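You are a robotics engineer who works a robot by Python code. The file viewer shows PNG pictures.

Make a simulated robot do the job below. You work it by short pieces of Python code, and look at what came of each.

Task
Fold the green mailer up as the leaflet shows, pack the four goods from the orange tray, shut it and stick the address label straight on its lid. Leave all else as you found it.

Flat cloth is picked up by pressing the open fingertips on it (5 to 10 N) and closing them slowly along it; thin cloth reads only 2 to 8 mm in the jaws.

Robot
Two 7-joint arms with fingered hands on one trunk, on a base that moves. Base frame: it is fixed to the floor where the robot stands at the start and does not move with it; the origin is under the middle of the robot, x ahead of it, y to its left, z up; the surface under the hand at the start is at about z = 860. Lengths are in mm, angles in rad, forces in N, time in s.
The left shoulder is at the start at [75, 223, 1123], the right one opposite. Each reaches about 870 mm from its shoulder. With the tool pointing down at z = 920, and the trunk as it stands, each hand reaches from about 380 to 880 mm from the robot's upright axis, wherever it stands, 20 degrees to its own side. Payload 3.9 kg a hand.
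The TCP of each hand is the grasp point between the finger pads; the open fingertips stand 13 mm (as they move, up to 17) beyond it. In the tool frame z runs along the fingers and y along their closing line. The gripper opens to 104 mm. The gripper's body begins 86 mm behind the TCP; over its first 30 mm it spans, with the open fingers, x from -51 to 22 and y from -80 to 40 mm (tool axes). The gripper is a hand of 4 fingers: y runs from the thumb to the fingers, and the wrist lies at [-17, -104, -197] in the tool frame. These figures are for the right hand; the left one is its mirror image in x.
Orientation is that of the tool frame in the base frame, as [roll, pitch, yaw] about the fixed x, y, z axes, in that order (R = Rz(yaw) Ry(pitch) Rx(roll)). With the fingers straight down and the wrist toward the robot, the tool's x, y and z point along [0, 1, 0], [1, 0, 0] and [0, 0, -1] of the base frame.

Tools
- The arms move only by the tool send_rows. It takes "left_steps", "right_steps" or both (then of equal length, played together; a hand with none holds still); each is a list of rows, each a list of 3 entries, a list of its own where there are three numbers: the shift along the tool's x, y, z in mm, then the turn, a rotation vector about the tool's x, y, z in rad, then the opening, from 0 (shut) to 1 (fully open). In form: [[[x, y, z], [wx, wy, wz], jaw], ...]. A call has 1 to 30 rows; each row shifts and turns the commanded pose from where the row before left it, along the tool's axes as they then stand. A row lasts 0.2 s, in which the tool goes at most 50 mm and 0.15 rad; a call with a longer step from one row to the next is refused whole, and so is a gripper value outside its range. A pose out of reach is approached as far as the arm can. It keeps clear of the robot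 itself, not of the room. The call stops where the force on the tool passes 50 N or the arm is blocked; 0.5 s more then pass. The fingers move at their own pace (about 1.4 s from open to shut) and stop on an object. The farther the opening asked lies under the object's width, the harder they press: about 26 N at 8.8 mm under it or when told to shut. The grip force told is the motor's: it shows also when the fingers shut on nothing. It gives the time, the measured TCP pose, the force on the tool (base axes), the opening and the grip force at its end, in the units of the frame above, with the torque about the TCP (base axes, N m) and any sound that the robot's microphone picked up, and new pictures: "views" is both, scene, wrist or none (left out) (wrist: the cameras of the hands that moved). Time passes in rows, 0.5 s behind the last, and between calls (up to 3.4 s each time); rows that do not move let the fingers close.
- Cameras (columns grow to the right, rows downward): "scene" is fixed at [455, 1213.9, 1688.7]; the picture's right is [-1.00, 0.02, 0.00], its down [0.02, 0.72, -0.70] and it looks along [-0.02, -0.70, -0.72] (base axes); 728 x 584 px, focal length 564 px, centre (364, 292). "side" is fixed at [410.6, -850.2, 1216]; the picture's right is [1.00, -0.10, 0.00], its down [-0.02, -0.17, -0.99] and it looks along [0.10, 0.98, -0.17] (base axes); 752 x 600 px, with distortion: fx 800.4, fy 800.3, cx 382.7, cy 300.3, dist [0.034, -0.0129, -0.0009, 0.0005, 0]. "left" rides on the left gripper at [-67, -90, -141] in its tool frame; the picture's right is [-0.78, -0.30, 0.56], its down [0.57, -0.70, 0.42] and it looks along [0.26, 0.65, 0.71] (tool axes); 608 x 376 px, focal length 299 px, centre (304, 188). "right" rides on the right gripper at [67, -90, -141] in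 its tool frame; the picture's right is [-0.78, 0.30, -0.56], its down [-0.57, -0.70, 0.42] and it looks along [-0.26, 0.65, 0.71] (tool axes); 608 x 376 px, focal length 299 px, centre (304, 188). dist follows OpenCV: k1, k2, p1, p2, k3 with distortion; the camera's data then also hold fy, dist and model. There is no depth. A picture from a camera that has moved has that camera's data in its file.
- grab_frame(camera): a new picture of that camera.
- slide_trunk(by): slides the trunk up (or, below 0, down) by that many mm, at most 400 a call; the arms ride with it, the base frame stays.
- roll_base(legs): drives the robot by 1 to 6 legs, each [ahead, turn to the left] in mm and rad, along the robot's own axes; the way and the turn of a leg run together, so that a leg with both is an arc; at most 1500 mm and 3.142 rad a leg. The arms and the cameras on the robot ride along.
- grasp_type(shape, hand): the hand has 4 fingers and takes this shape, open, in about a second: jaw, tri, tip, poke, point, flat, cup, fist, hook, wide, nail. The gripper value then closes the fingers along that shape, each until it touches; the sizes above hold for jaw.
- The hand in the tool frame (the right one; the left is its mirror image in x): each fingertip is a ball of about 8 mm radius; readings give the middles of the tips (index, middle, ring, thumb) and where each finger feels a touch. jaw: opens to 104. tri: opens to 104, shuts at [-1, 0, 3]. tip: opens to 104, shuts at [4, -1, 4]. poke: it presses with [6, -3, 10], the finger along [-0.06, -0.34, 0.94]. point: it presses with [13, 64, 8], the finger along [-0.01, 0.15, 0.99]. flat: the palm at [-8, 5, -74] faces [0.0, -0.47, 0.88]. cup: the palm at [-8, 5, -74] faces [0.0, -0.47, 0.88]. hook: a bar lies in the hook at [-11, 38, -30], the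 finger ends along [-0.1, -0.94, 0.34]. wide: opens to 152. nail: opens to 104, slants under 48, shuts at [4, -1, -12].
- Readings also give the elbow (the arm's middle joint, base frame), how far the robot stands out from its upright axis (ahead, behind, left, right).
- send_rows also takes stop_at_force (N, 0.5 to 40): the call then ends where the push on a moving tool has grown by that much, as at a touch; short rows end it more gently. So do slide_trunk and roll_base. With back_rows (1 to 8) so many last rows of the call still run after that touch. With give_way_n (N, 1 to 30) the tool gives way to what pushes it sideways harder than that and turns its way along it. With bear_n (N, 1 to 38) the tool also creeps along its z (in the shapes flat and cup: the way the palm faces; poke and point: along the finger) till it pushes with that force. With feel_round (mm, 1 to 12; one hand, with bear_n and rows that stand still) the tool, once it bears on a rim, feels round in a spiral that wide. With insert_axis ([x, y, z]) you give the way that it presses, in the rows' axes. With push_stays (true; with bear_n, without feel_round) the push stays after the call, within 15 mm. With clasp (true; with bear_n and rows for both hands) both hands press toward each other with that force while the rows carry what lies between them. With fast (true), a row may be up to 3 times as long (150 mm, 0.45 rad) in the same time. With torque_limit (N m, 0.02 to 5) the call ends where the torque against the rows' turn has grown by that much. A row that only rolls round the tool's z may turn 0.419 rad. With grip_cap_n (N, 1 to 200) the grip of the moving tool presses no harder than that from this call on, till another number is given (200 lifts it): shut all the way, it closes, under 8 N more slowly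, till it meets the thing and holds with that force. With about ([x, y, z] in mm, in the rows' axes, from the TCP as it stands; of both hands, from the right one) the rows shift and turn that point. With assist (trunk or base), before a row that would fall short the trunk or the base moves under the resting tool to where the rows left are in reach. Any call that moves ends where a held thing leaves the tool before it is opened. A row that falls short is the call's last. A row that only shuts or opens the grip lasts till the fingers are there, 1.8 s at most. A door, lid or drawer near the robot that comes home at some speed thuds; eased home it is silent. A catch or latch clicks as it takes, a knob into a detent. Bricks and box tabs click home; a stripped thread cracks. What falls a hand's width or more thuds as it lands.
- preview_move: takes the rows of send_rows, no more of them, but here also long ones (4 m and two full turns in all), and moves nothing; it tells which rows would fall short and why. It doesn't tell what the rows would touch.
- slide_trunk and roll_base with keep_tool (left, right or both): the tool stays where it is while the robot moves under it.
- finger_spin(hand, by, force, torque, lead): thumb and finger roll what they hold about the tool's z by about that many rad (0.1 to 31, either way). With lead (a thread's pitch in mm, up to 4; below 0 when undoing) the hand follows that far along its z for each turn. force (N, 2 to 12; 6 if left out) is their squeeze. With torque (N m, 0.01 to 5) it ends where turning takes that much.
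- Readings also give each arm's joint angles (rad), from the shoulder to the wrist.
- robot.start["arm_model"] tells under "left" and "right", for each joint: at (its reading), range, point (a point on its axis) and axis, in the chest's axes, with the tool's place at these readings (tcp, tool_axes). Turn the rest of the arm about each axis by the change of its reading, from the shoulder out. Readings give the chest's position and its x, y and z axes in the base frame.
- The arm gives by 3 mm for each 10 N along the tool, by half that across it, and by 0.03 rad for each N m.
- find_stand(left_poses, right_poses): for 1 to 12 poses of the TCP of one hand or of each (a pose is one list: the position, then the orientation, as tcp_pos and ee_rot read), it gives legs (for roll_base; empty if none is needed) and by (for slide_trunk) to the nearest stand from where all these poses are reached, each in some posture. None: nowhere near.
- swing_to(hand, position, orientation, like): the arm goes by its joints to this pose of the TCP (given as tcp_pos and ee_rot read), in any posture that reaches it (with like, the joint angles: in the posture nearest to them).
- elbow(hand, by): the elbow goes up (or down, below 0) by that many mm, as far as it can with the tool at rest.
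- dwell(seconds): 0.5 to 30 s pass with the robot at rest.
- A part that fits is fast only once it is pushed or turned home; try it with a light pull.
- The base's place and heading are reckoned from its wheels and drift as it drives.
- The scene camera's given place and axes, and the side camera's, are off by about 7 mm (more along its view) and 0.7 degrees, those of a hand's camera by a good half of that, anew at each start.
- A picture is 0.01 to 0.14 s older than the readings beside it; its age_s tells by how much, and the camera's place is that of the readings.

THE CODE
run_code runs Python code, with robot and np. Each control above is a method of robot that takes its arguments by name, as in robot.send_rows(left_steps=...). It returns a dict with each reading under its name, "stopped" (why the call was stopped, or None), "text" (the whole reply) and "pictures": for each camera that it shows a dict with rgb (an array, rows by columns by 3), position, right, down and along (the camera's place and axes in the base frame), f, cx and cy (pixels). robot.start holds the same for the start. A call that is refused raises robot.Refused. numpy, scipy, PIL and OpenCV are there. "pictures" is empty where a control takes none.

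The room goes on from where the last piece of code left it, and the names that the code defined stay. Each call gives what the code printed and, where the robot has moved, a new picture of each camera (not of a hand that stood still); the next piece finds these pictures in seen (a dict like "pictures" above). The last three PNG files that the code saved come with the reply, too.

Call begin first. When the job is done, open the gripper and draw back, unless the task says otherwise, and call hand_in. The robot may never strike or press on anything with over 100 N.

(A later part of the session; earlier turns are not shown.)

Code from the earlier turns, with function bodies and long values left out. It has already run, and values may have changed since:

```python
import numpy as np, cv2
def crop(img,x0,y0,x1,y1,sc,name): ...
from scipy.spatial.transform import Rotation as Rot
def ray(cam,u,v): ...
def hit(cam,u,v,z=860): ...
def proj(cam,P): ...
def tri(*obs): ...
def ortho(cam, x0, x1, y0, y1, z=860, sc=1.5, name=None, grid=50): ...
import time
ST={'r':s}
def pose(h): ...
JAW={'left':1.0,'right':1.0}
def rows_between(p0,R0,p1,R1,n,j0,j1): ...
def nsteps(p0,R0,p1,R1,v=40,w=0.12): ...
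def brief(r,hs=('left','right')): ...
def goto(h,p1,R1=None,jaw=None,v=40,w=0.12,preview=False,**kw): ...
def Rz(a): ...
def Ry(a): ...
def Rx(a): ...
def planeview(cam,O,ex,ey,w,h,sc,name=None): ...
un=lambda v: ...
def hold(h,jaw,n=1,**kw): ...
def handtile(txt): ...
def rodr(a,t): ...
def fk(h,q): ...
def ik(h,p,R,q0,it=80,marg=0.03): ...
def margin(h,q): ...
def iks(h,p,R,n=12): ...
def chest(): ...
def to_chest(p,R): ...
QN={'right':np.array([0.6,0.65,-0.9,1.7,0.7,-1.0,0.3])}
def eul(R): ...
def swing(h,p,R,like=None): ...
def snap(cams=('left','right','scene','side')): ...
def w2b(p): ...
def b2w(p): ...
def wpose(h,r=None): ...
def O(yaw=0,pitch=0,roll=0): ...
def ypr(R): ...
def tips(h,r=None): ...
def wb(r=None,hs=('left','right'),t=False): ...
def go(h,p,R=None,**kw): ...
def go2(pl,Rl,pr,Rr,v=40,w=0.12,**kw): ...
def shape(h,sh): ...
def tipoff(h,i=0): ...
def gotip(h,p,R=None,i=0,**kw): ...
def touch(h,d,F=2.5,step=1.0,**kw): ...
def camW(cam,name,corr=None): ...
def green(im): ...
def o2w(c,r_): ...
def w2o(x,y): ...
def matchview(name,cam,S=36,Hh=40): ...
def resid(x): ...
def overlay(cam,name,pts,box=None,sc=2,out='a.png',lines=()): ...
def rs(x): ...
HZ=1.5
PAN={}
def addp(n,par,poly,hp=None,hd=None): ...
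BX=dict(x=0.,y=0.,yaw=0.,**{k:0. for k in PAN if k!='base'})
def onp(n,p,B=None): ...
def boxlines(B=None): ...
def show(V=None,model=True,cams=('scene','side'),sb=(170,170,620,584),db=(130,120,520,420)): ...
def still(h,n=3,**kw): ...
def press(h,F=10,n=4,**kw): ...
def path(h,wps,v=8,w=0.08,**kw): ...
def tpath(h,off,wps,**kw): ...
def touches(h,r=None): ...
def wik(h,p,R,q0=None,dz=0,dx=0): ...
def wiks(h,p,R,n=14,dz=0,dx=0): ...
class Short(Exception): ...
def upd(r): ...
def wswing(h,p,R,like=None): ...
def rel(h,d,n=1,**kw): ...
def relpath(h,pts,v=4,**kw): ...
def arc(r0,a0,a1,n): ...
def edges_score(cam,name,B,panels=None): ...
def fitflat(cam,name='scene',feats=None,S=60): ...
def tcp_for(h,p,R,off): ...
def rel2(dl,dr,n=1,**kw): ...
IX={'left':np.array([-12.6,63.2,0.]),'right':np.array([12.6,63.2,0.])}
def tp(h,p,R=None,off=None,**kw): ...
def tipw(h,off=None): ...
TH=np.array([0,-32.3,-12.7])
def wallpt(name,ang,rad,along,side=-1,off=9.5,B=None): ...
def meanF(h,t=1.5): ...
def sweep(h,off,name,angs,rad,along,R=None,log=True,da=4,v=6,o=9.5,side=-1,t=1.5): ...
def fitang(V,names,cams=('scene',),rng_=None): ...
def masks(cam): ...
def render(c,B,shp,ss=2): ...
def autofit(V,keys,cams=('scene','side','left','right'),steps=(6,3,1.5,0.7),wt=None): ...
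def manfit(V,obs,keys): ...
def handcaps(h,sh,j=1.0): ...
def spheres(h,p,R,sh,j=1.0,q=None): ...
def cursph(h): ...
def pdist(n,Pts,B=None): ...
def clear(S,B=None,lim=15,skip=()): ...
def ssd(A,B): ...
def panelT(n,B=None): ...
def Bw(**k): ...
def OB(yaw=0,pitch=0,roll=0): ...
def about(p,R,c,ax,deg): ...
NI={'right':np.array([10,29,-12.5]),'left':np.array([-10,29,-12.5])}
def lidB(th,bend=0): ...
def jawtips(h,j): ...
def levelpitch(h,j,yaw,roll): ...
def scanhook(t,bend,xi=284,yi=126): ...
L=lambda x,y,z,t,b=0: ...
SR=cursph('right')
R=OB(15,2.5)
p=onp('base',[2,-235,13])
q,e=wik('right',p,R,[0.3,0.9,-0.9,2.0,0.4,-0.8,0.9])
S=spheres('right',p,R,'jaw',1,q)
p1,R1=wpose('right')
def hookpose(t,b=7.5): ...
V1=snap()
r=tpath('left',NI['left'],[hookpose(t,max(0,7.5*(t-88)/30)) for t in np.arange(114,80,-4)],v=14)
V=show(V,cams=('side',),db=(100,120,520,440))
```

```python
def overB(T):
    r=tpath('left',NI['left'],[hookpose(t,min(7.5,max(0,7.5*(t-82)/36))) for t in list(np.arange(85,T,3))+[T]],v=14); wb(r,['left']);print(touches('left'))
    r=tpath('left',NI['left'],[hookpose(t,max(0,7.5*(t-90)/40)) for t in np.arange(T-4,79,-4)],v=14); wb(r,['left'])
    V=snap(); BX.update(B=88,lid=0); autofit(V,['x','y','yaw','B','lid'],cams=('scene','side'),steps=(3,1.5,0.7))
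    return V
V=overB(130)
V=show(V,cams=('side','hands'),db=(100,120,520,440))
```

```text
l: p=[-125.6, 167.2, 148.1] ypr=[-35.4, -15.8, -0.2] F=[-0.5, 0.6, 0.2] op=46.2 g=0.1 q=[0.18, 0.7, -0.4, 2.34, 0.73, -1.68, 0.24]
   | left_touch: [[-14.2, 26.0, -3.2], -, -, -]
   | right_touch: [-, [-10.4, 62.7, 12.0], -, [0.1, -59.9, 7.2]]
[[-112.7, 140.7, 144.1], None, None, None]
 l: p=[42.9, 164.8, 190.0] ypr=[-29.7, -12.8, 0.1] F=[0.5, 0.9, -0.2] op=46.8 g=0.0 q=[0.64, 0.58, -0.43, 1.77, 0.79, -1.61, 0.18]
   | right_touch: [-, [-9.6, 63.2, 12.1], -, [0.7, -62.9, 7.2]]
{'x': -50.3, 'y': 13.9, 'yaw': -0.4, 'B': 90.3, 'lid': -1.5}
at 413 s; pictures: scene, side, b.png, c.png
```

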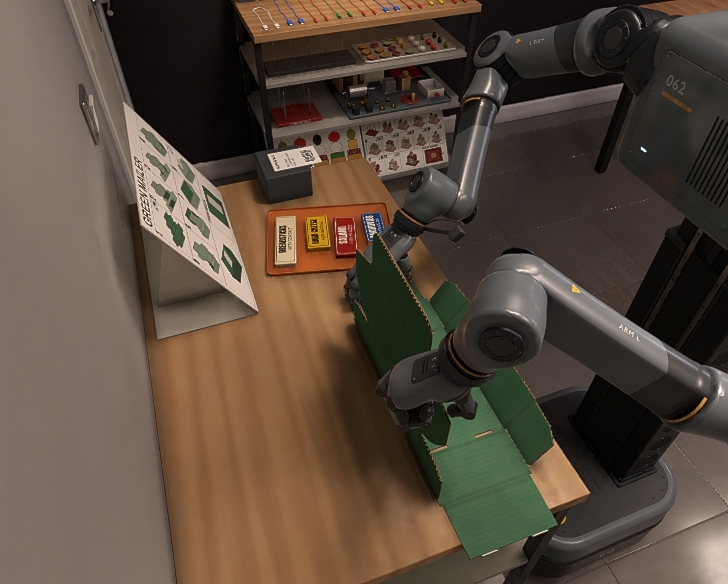

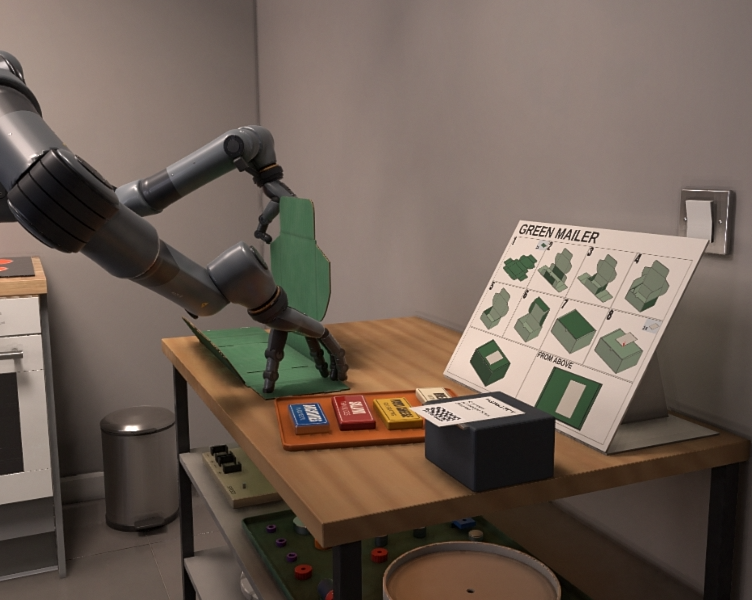

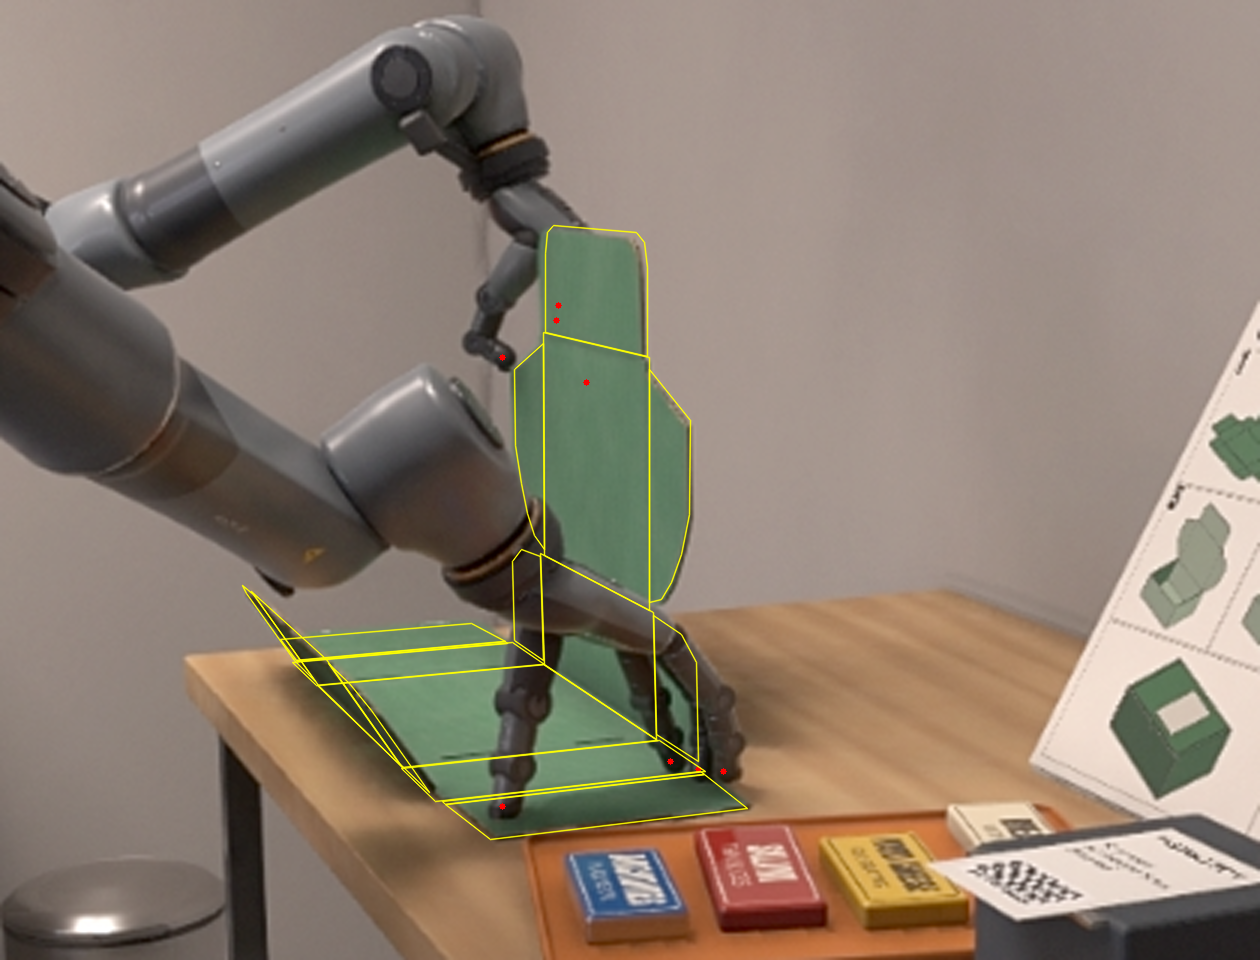

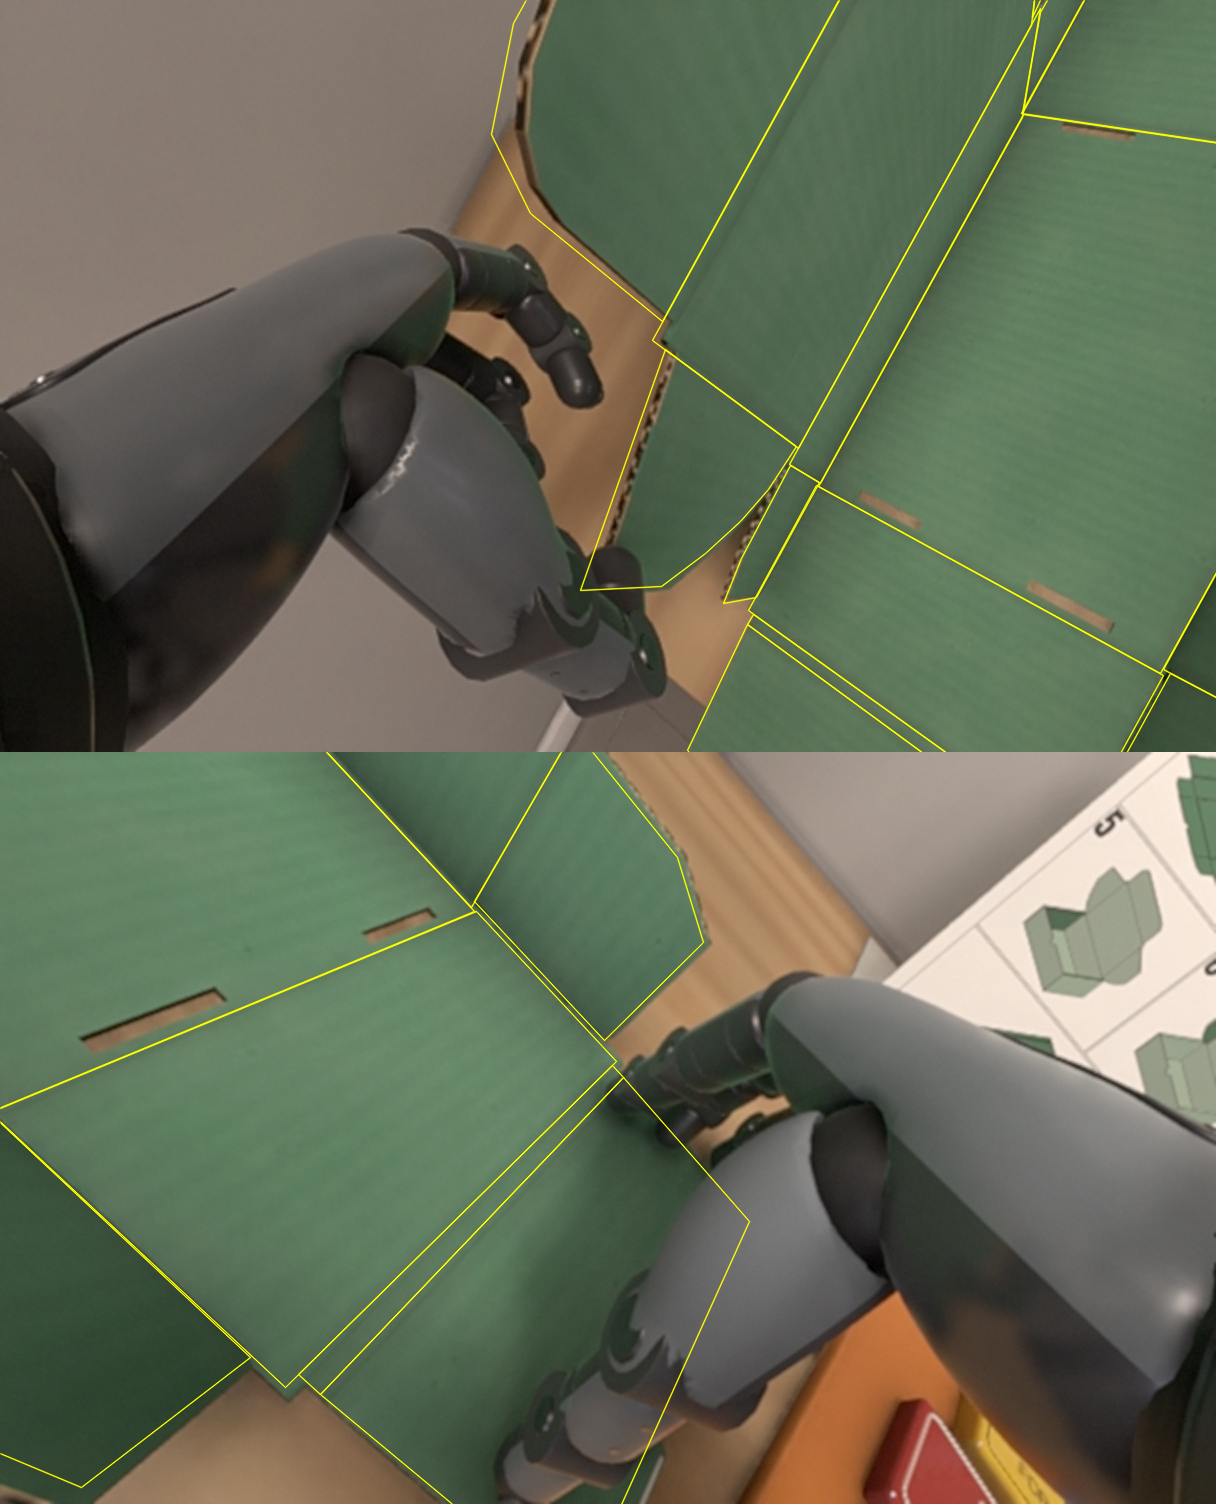

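```python
BX.update(B=89.8,lid=0)
def other(h): return 'left' if h=='right' else 'right'
def check(h,wps,off=None,B=None,lim=6,skip=(),sh=None,j=None,useq=True):
    p,R=wpose(h);q=np.array(ST['r'][h+'_joint angles']);SO=cursph(other(h));worst={};dm=1e9;em=0;mg=9
    sh=ST['r'][h+'_shape'] if sh is None else sh;j=JAW[h] if j is None else j
    for k,wp in enumerate(wps):
        R1=R if wp[1] is None else wp[1];p1=np.array(wp[0],float)-(0 if off is None else R1@np.array(off));j1=wp[2] if len(wp)>2 else j
        n=nsteps(p,R,p1,R1,12,0.08);rv=Rot.from_matrix(R.T@R1).as_rotvec()
        for i in range(1,n+1):
            pp=p+(p1-p)*i/n;RR=R@Rot.from_rotvec(rv*i/n).as_matrix()
            q,e=wik(h,pp,RR,q);em=max(em,e);mg=min(mg,margin(h,q))
            S=spheres(h,pp,RR,sh,j+(j1-j)*i/n,q if useq else None);dm=min(dm,ssd(S,SO))
            for a,b in clear(S,B,lim,skip).items():
                v=b if a=='table' else b[0]
                if a not in worst or v<worst[a][0]: worst[a]=(v,k,None if a=='table' else b[1])
        p,R,j=p1,R1,j1
    print(f'check {h}: other arm {dm:.0f}, ik {em:.3f}, margin {mg:.2f}, q_end {np.round(q,2).tolist()}',worst)
    return worst,dm,em
AL=-25;R=OB(-20,15);p,R1=wpose('left');t0=p+R1@TH
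W1=[(t0+[0,0,45],R1),(t0+[-40,50,50],R1),([-150,150,210],OB(-25,0)),(wallpt('F',58,115,AL,off=25),R),(wallpt('F',58,72,AL,off=20),R)]
check('left',W1,TH)
```

```text
check left: other arm 106, ik 0.001, margin 0.03, q_end [-0.28, 0.21, -0.9, 2.06, -0.53, -0.92, 0.58] {'F': (5, 4, [-158, -8, 80, 10])}
at 413 s; pictures: none, as the robot has not moved
```

```python
def prev(h,wps,off=None):
    p,R=wpose(h);rows=[]
    for wp in wps:
        R1=R if wp[1] is None else wp[1];p1=np.array(wp[0],float)-(0 if off is None else R1@np.array(off))
        n=max(1,min(3,nsteps(p,R,p1,R1,60,0.25))) if len(wps)<=10 else 1
        rows+=rows_between(p,R,p1,R1,n,JAW[h],JAW[h]);p,R=p1,R1
    r=robot.preview_move(**{h+'_steps':rows[:30]});ok=r['text'].startswith('every row is in reach')
    if not ok: print(r['text'])
    return ok
def safe(h,wps,off=None,v=25,lim=4,skip=(),B=None,force=False,**kw):
    w,dm,em=check(h,wps,off,B=B,lim=lim,skip=skip)
    if (w or dm<15) and not force: raise Short('not clear')
    if not prev(h,wps,off): raise Short('preview')
    return tpath(h,np.zeros(3) if off is None else off,wps,v=v,**kw)
W1=[(t0+[0,0,45],R1),(t0+[-40,50,45],R1),([-110,150,150],OB(-35,0)),([-170,60,125],OB(-30,8)),(wallpt('F',58,115,AL,off=25),R),(wallpt('F',58,73,AL,off=17),R)]
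r=safe('left',W1,TH); wb(r,t=True)
```

```text
check left: other arm 106, ik 0.001, margin 0.14, q_end [-0.2, 0.3, -0.94, 2.07, -0.51, -0.96, 0.69] {}
 l: p=[-148.1, -23.2, 50.3] ypr=[-20.6, 14.9, -0.1] F=[0.1, -0.7, -0.4] op=46.8 g=0.1 q=[-0.2, 0.29, -0.94, 2.07, -0.5, -0.96, 0.68]
    tips [[-127.1, -42.1, 69.2], [-157.7, -8.2, 94.3], [-157.0, 12.5, 101.2], [-181.1, -12.2, 53.7]]
 r: p=[-49.4, -218.5, 12.3] ypr=[14.4, 2.1, -0.2] F=[0.1, -1.2, 21.2] op=93.3 g=0.1 q=[0.29, 1.17, -1.0, 2.01, 0.23, -0.72, 1.08]
    tips [[2.5, -193.2, 11.3], [12.1, -214.8, 11.2], [17.2, -237.4, 14.4], [-107.9, -233.4, 9.9]]
   | right_touch: [-, [-9.1, 62.8, 12.8], -, [3.9, -67.7, 7.4]]
at 418 s; pictures: scene, right, left, side
```

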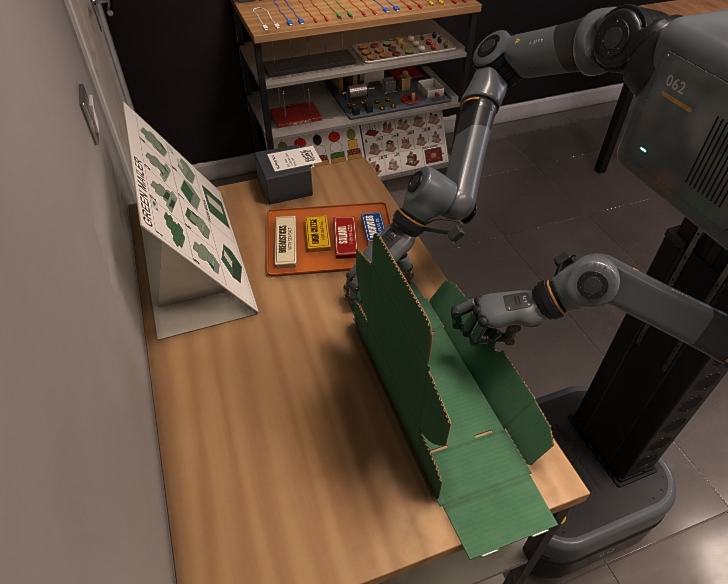

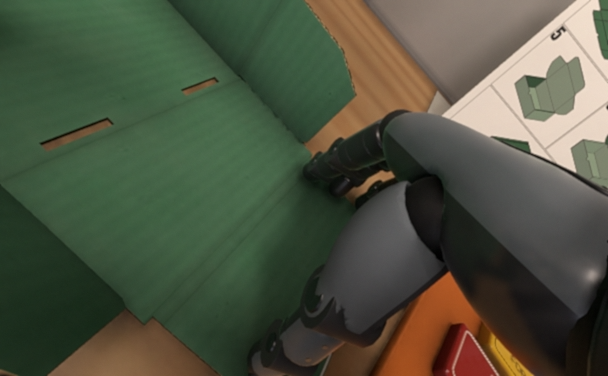

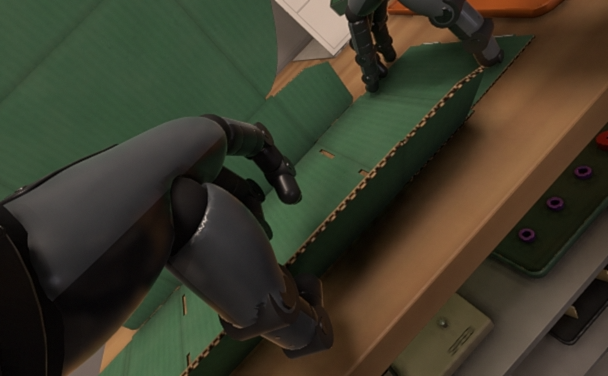

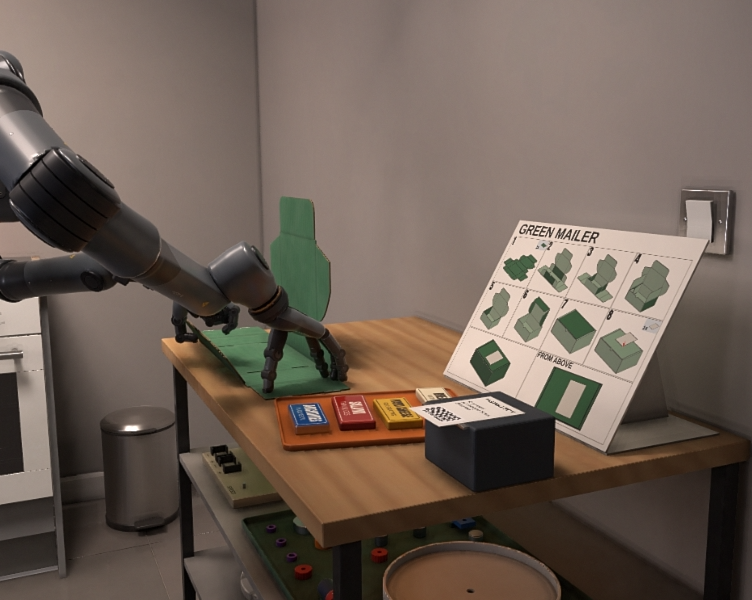

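```python
def overF(T):
    r=tpath('left',TH,[(wallpt('F',t,68,AL,off=11.5),None) for t in list(np.arange(64,T,5))+[T]],v=8); wb(r,['left']);print(touches('left'))
    V1=snap(); B0=dict(BX); BX['F']=T; autofit(V1,['x','y','yaw','F'],cams=('scene','side','right'),steps=(3,1.5,0.7)); BX.update(B0)
    r=tpath('left',TH,[(wallpt('F',t,70,AL,off=11.5),None) for t in np.arange(T-5,78,-6)],v=10)
    V=snap(); BX['F']=88; autofit(V,['x','y','yaw','F'],cams=('scene','side','right','left'),steps=(3,1.5,0.7))
    return V
V=overF(128)
V=show(V,cams=('side','hands','scene'),db=(100,180,450,440))
```

```text
l: p=[-64.6, -22.3, 59.4] ypr=[-20.5, 14.9, -0.1] F=[-2.9, -0.4, 1.1] op=46.6 g=0.1 q=[0.02, 0.22, -0.82, 1.92, -0.3, -0.98, 0.6]
   | left_touch: [-, -, -, [5.0, -25.1, -5.1]]
   | right_touch: [-, [-10.1, 63.1, 11.8], -, [4.1, -66.9, 8.3]]
[None, None, None, [-86.8, -8.6, 57.9]]
{'x': -38.3, 'y': 16.9, 'yaw': -2.6, 'F': 119.8}
{'x': -39.8, 'y': 14.7, 'yaw': -2.3, 'F': 90.2}
at 428 s; pictures: scene, left, side, a.png, b.png, c.png
```

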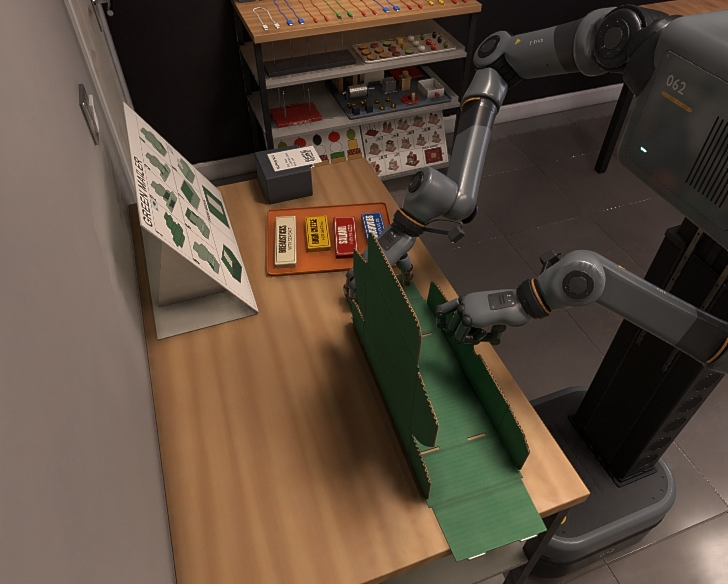

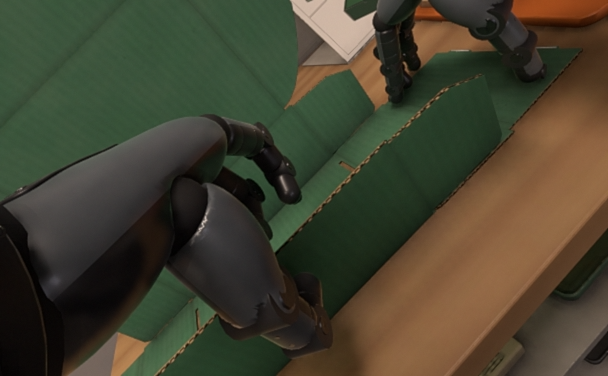

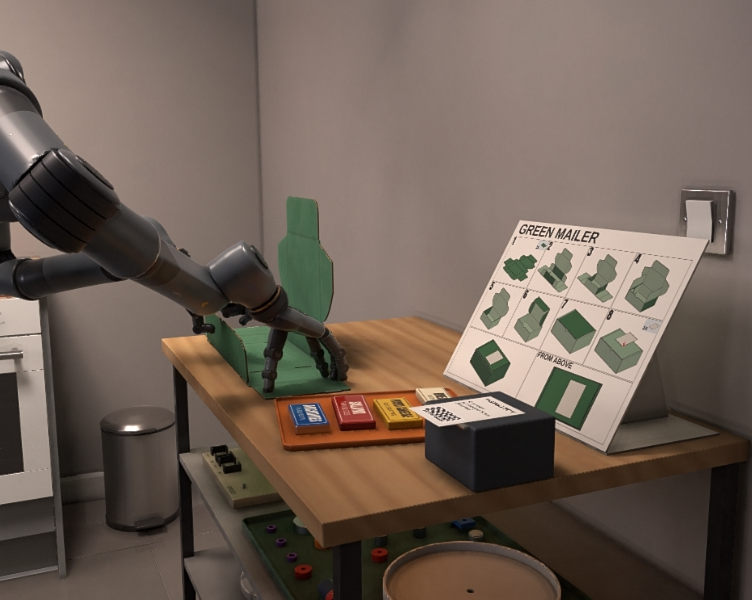

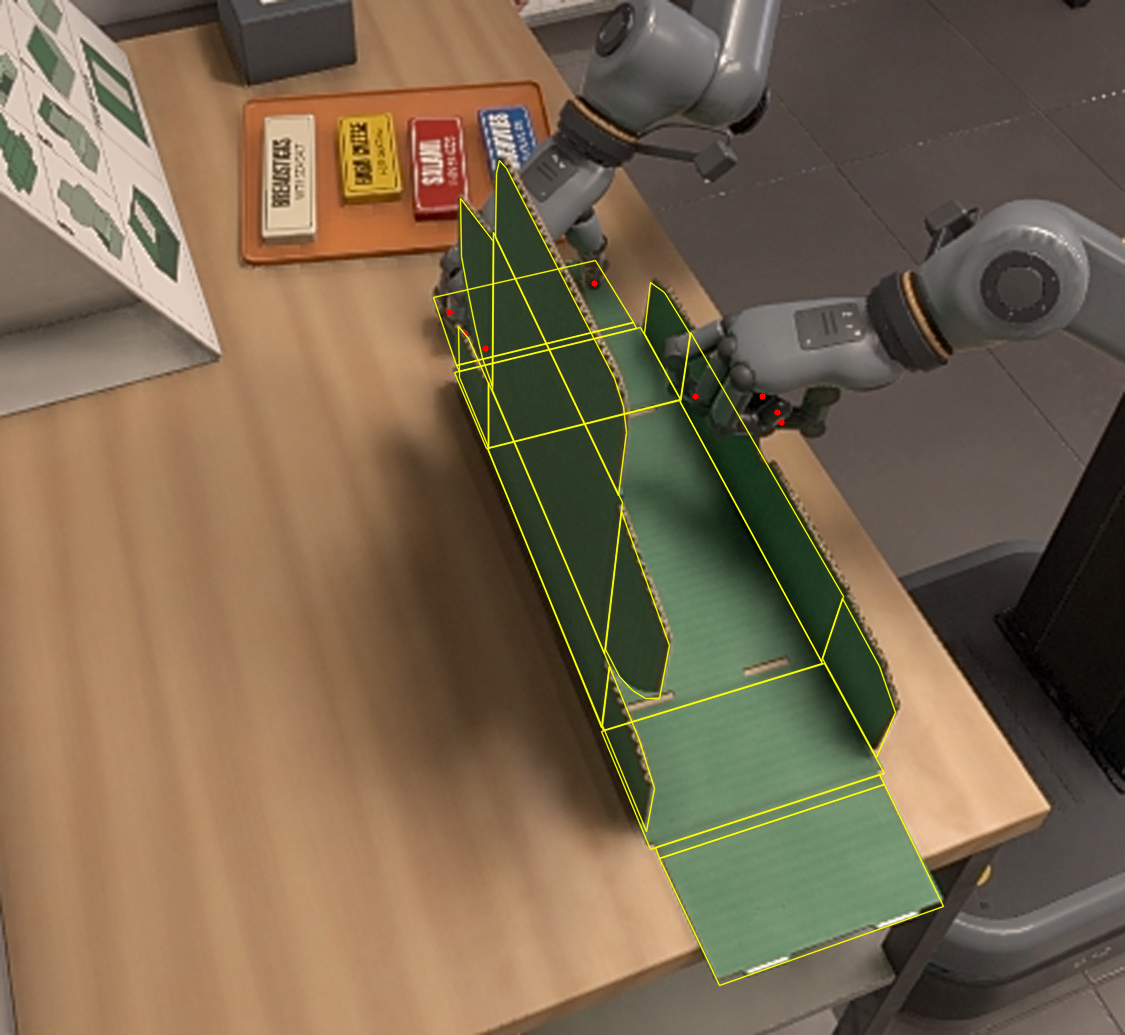

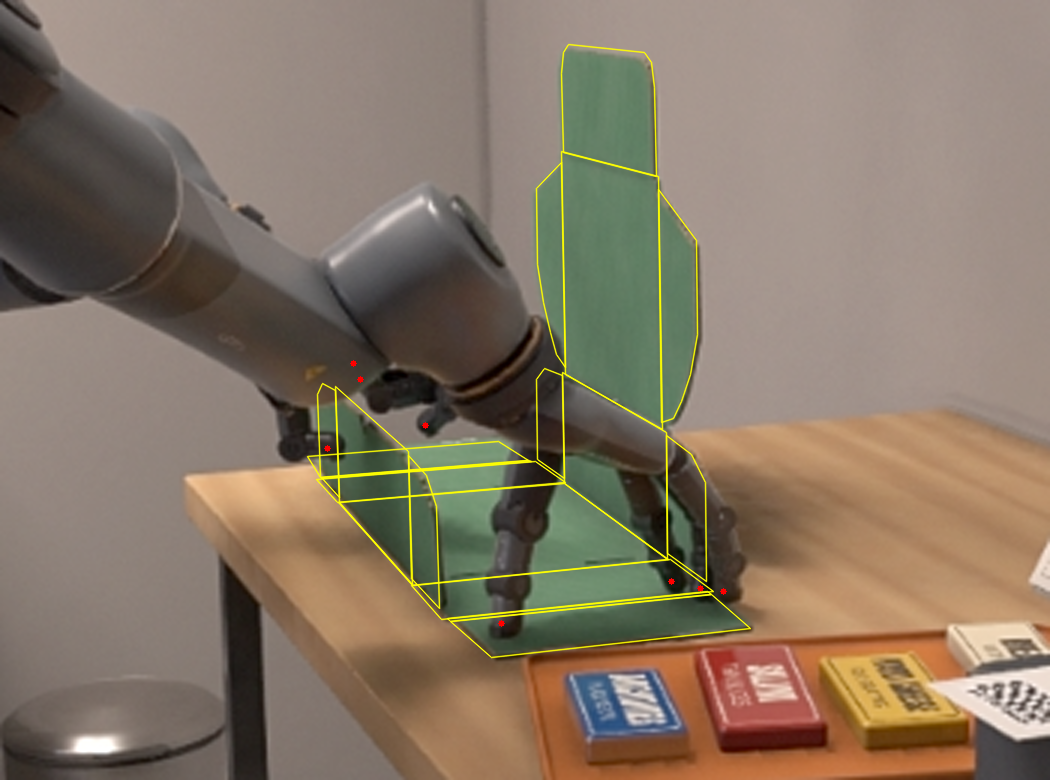

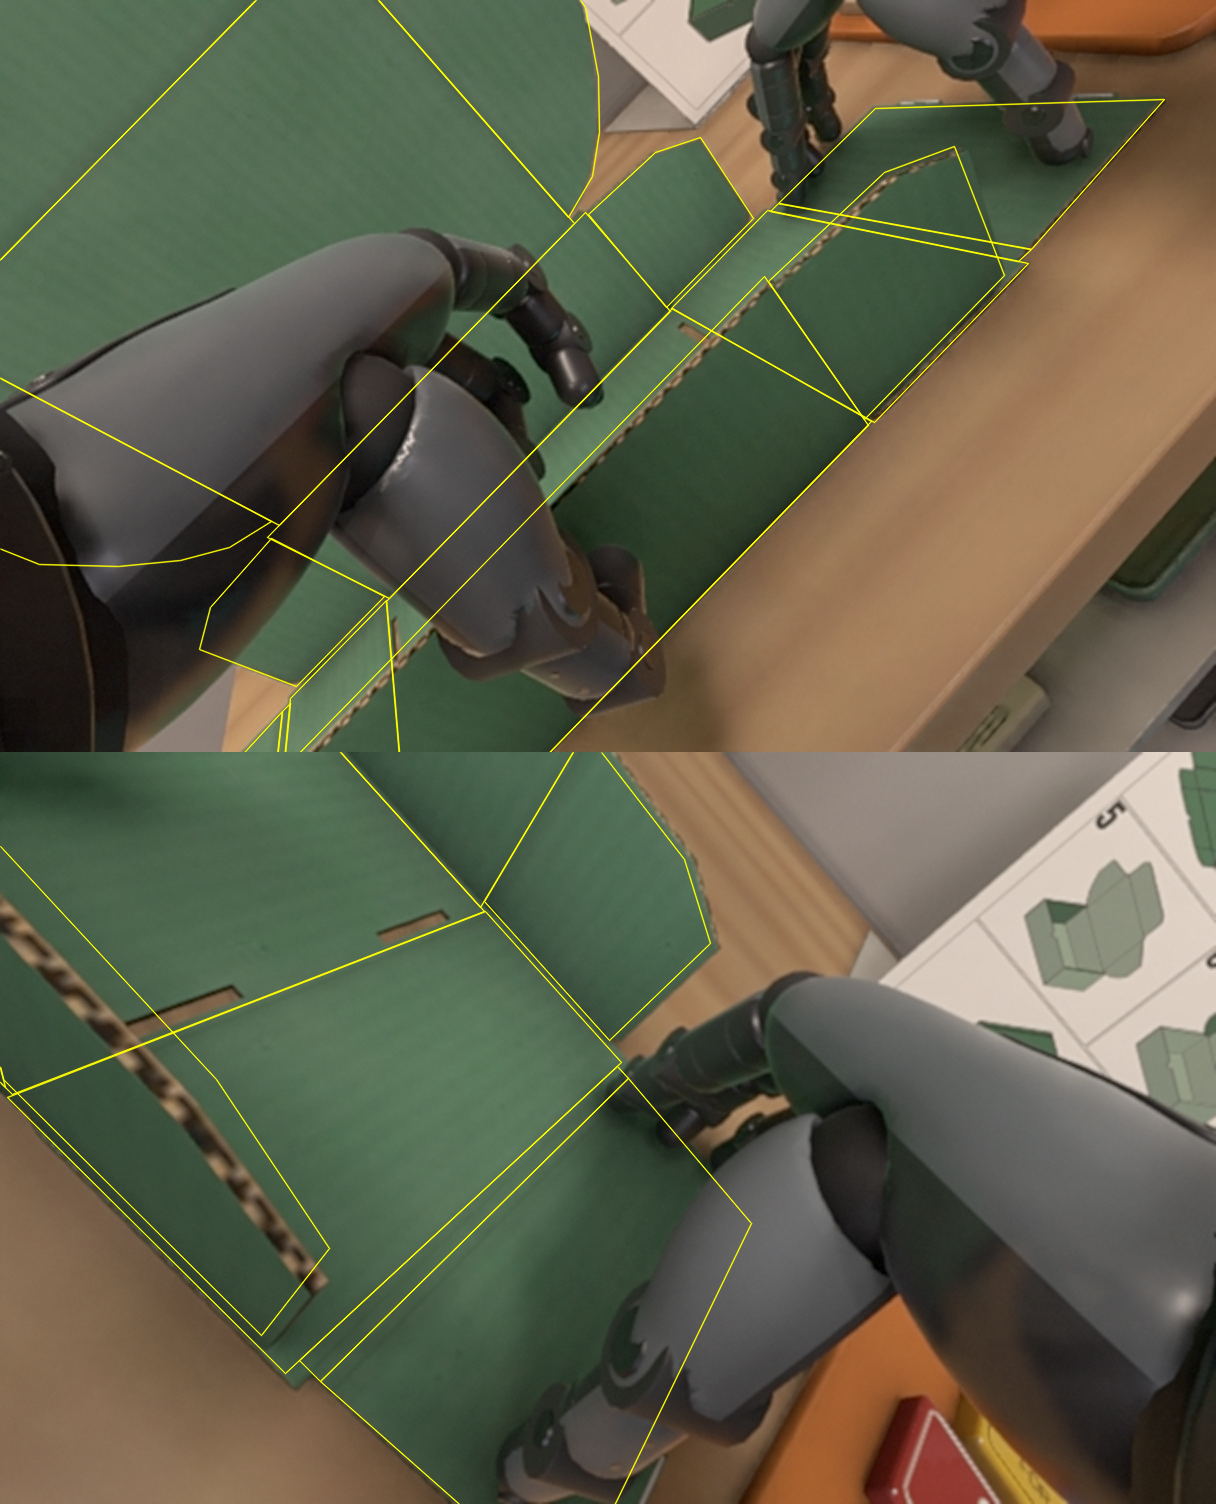

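```python
na=np.linspace(-np.pi/2,np.pi/2,7)
PAN['F']['poly']=np.array([[a,b,HZ] for a,b in [(-77.5,-117),(-156,-117)]+[(-156+10.5*np.cos(t),10.5*np.sin(t)) for t in na]+[(-156,117),(-77.5,117)]],float)
for n,g in(('L',1),('R',-1)):
    for k,sx in(('eF',-1),('eB',1)):
        PAN[k+n]['poly']=np.array([[sx*a,g*b,HZ] for a,b in [(81,117),(81,186),(84.5,189.5),(139,189.5),(151,165),(153.5,117)]],float)
def clipnear(pts,c,near=15):
    d=(pts-c['position'])@c['along']
    if d.min()>=near: return pts
    out=[]
    for i in range(len(pts)):
        j=(i+1)%len(pts)
        if d[i]>=near: out.append(pts[i])
        if (d[i]>=near)!=(d[j]>=near): out.append(pts[i]+(pts[j]-pts[i])*(near-d[i])/(d[j]-d[i]))
    return np.array(out) if len(out)>=3 else None
def freeedges(n):
    poly=PAN[n]['poly'];H=[(P['hp'],P['hd']) for k,P in PAN.items() if P['hp'] is not None and (k==n or P['par']==n)]
    out=[]
    for i in range(len(poly)):
        a,b=poly[i],poly[(i+1)%len(poly)]
        if not any(np.linalg.norm(np.cross(a-hp,hd))<1.1 and np.linalg.norm(np.cross(b-hp,hd))<1.1 for hp,hd in H): out.append((a,b))
    return out
FREE={n:freeedges(n) for n in PAN}
SLOTS=[np.array([[sx*25.5,sy*110,3],[sx*57,sy*110,3],[sx*57,sy*116,3],[sx*25.5,sy*116,3]],float) for sx in(1,-1) for sy in(1,-1)]
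ROIC={}
def render2(c,B,shp,ss=2):
    H,W=shp[0]*ss,shp[1]*ss
    Z=np.zeros((H,W),np.float32);M=np.zeros((H,W),np.uint8)
    A=np.array([c['right'],c['down'],c['along']]);pos=c['position']
    def draw(pts,nrm,val,bias=1.0):
        pts=clipnear(pts,c)
        if pts is None: return
        uv=np.clip((proj(c,pts)+.5)*ss-.5,-2e4,2e4)
        x0,y0=np.maximum(np.floor(uv.min(0)).astype(int),0);x1,y1=np.minimum(np.ceil(uv.max(0)).astype(int)+1,[W,H])
        if x1<=x0 or y1<=y0: return
        m=np.zeros((y1-y0,x1-x0),np.uint8);cv2.fillPoly(m,[np.round((uv-[x0,y0])*16).astype(np.int32)],1,cv2.LINE_8,4)
        nc=A@nrm/(nrm@(pts[0]-pos))*bias
        iz=(nc[0]*((np.arange(x0,x1,dtype=np.float32)+.5)/ss-.5-c['cx'])/c['f']).astype(np.float32)[None,:]+(nc[1]*((np.arange(y0,y1,dtype=np.float32)+.5)/ss-.5-c['cy'])/c['f']+nc[2]).astype(np.float32)[:,None]
        z=Z[y0:y1,x0:x1];k=(m>0)&(iz>z);z[k]=iz[k];M[y0:y1,x0:x1][k]=val
    for n,P in PAN.items():
        R,t=panelT(n,B);nr=R[:,2];sg=1 if (pos-(t+R@P['poly'][0]))@nr>0 else -1
        draw((P['poly']+[0,0,1.5*sg])@R.T+t,nr,255)
        cen=P['poly'].mean(0)
        for a,b in FREE[n]:
            e=un(np.cross(b-a,[0,0,1]));e=e if e@(a-cen)>0 else -e
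            if (pos-(t+R@a))@(R@e)>0.5: draw(np.array([a+[0,0,1.5],b+[0,0,1.5],b-[0,0,1.5],a-[0,0,1.5]])@R.T+t,R@e,0)
        if n=='base':
            for S_ in SLOTS: draw(S_@R.T+t,nr,0,1.002)
    return cv2.resize(M,(shp[1],shp[0]),interpolation=cv2.INTER_AREA)/np.float32(255)
def autofit(V,keys,cams=('scene','side','left','right'),steps=(4,2,1,0.5),quiet=False):
    D=[]
    for n in cams:
        c=camW(V[n],n);G,Wd=masks(V[n]);shp=G.shape
        near=cv2.dilate((render(c,BX,shp)>0).astype(np.uint8),np.ones((61,61),np.uint8))
        w={'scene':1,'side':0.6,'left':0.25,'right':0.25}[n]
        D.append((c,shp,((Wd-G*near)*w+0.04*w).astype(np.float32),2 if n in('scene','side') else 1))
    cost=lambda B:sum(float((render2(c,B,shp,ss)*K).sum()) for c,shp,K,ss in D)
    best=cost(BX)
    for st in steps:
        for it in range(6):
            imp=False
            for k in keys:
                for sg in(1,-1):
                    B=dict(BX);B[k]+=sg*st*(0.25 if k=='yaw' else 1)
                    cc=cost(B)
                    if cc<best: best=cc;BX.update(B);imp=True;break
            if not imp:break
    if not quiet: print({k:round(float(BX[k]),1) for k in keys},round(best))
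    return best
BX['F']=83
t0=time.time();autofit(V,['x','y','yaw','F','B']);print(time.time()-t0)
V=show(V,cams=('hands',))
```

```text
{'x': -40.3, 'y': 12.7, 'yaw': -2.4, 'F': 87.0, 'B': 89.8} -73077
6.463248014450073
at 428 s; pictures: c.png
```

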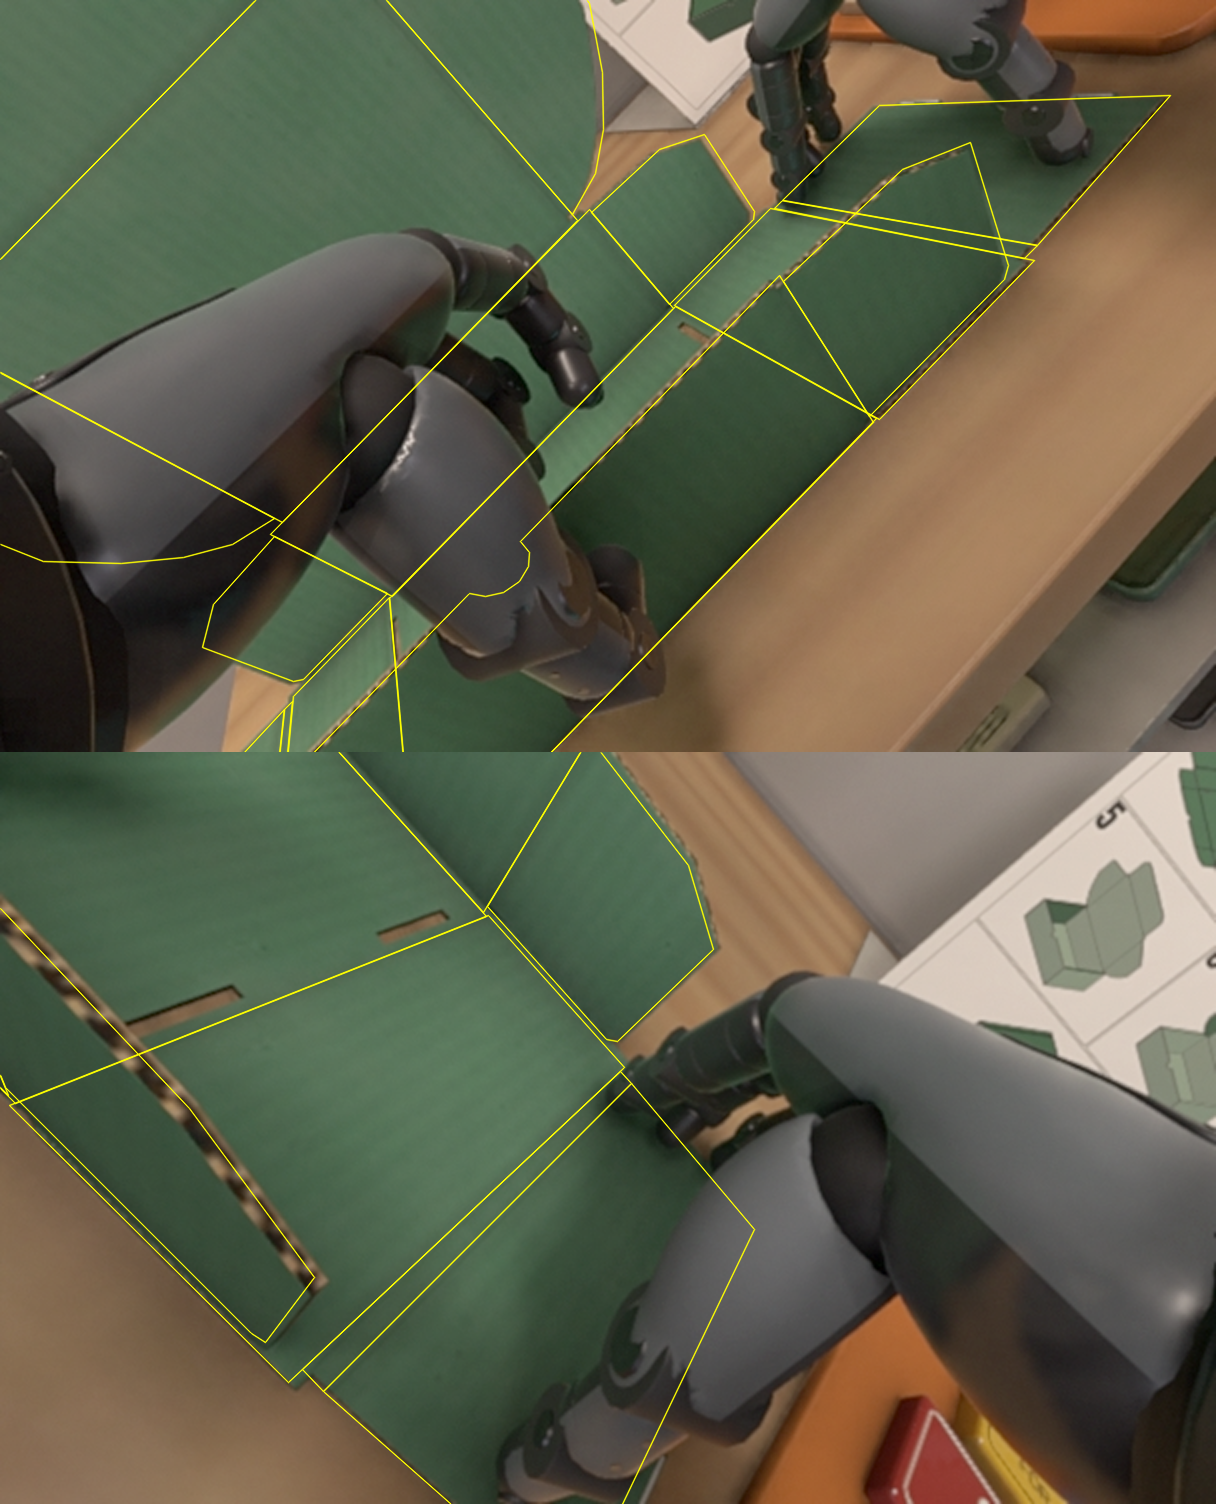

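```python
t0=tipw('left',TH)
r=safe('left',[(t0+[-3,0,45],None),([-130,130,150],OB(-35,5)),([-140,240,140],OB(-45,0))],TH,lim=2)
shape('left','point')
def holdbase(h,xb=-12,yb=10,roll=8,F=20,j=1.0):
    sg=1 if h=='right' else -1
    R=OB(90*sg,levelpitch(h,j,90*sg,-roll*sg)+0.7,-roll*sg);p=onp('base',[xb,yb*sg,11])-R@jawtips(h,j)[0]
    return p,R
p,R=holdbase('right',-8,10)
rel('right',[0,0,15],3);p1,R1=wpose('right')
r=safe('right',[(p1+[-10,-10,70],R1),(p1+[-25,20,110],OB(55,2)),(p+[0,-30,100],R),(p+[0,0,12],R)])
r=touch('right',[0,0,-16],F=3); r=press('right',20,6); wb(r,t=True)
V=snap(); autofit(V,['x','y','yaw','F','B'],steps=(1,0.5))
def mind(S,B,names=None,skip=()):
    return min((pdist(n,S[:,:3],B)-S[:,3]).min() for n in (PAN if names is None else names) if n not in skip)
HS={}
def hsph(h,sh,j=1.0,excl=None,rex=14):
    k=(h,sh,j)
    if k not in HS: HS[k]=spheres(h,np.zeros(3),np.eye(3),sh,j)
    S=HS[k]
    if excl is not None: S=S[np.linalg.norm(S[:,:3]-excl,axis=1)>rex]
    return S
def place(S,p,R): return np.c_[S[:,:3]@R.T+p,S[:,3]]
def scanori(h,sh,j,off,states,yaws,pits,rolls,top=8,cap=14,names=None,rex=14):
    "states: list of (point,B)"
    S0=hsph(h,sh,j,off,rex);SO=cursph(other(h));res=[]
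    for y in yaws:
        for pi in pits:
            for ro in rolls:
                R=OB(y,pi,ro);d=1e9
                for pt,B in states:
                    S=place(S0,pt-R@off,R);d=min(d,mind(S,B,names),(S[:,2]-S[:,3]).min())
                    if d<-3: break
                if d>-3: res.append((min(d,cap)-0.02*(abs(pi)+abs(ro)),d,y,pi,ro))
    res.sort(reverse=True);out=[]
    for sc,d,y,pi,ro in res[:top*3]:
        R=OB(y,pi,ro);mg=9;do=1e9;q=QN[h]
        for pt,B in states:
            q,e=wik(h,pt-R@off,R,q);mg=min(mg,margin(h,q) if e<3e-3 else -1);do=min(do,ssd(spheres(h,pt-R@off,R,sh,j,q),SO))
        if mg>0.15 and do>15: out.append((round(d,1),y,pi,ro,round(mg,2),round(do)))
        if len(out)>=top: break
    return out
def earpt(n,a,r=52,z=58,off=9):
    return wallpt(n,a,r,0,off=off)+(onp(n,[(-1 if n[1]=='F' else 1)*(77.5+z-1.5),117,HZ],Bw(**{n:0}))-onp(n,[0,117,HZ],Bw(**{n:0})))
for n in('eFL','eBL'):
    st=[(earpt(n,a),Bw(**{n:a})) for a in (135,0,45,90,115)]
    print(n,np.round([a for a,_ in st]).tolist())
    print(scanori('left','point',1.0,IX['left'],st,range(-120,21,15),(-30,-15,0,15),(-30,-15,0,15,30),names=['B','lid','dL','F','eFL','eBL','tuck']))
```

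```text
check left: other arm 116, ik 0.001, margin 0.13, q_end [-0.12, 0.78, -0.14, 2.34, 0.96, -1.29, -0.23] {}
check right: other arm 133, ik 0.001, margin 0.24, q_end [0.86, 0.9, -1.3, 1.82, 1.36, -0.61, -0.59] {}
 l: p=[-119.5, 214.2, 128.4] ypr=[-47.3, -0.0, -0.1] F=[-0.6, -0.2, -0.2] op=0.0 g=0.0 q=[-0.12, 0.8, -0.14, 2.35, 0.96, -1.28, -0.22]
    tips [[-85.9, 159.0, 128.0], [-115.6, 226.7, 183.9], [-104.1, 241.8, 188.3], [-112.3, 179.2, 154.1]]
 r: p=[-38.9, -35.4, 12.6] ypr=[87.9, 1.8, -8.6] F=[-5.0, -3.3, 22.3] op=96.4 g=0.0 q=[0.85, 0.87, -1.31, 1.79, 1.32, -0.61, -0.59]
    tips [[-49.0, 25.2, 10.9], [-25.1, 24.9, 12.4], [-2.2, 22.9, 19.5], [-40.9, -97.2, 10.7]]
   | left_mean force: [-0.08, 0.03, 0.04]
   | right_mean force: [-1.88, -2.34, 15.74]
   | right_touch: [[13.3, 58.4, 9.5], [-6.7, 63.9, 11.8], -, [3.4, -68.4, 7.4]]
{'x': -39.3, 'y': 10.7, 'yaw': -2.3, 'F': 87.0, 'B': 90.3} -68166
eFL [[-73.0, 99.0, 60.0], [-122.0, 183.0, 57.0], [-83.0, 173.0, 60.0], [-63.0, 138.0, 61.0], [-65.0, 115.0, 61.0]]
[(np.float64(1.5), -60, 15, 0, np.float64(0.42), 57), (np.float64(1.8), -90, 15, 15, np.float64(0.63), 57), (np.float64(1.6), -120, 15, 30, np.float64(0.63), 57), (np.float64(1.3), -105, 15, 30, np.float64(0.53), 57), (np.float64(0.6), -45, 15, -15, np.float64(0.44), 57), (np.float64(0.3), -105, 0, 15, np.float64(0.57), 57), (np.float64(-0.0), -60, 0, 0, np.float64(0.29), 57), (np.float64(0.2), -75, 15, 0, np.float64(0.61), 57)]
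eBL [[-2.0, 96.0, 58.0], [54.0, 176.0, 58.0], [14.0, 169.0, 58.0], [-9.0, 136.0, 58.0], [-9.0, 113.0, 58.0]]
[(np.float64(1.4), -45, 0, -30, np.float64(0.8), 53), (np.float64(1.6), -15, -15, -30, np.float64(0.54), 53), (np.float64(1.9), 0, -30, -30, np.float64(0.56), 53), (np.float64(0.6), -30, 0, -30, np.float64(0.64), 53), (np.float64(0.3), -45, 0, -15, np.float64(0.65), 53), (np.float64(0.9), 15, -30, -30, np.float64(0.47), 53), (np.float64(0.2), -15, -15, -15, np.float64(0.48), 53), (np.float64(0.5), -45, 15, -30, np.float64(0.82), 53)]
at 447 s; pictures: scene, right, left, side
```

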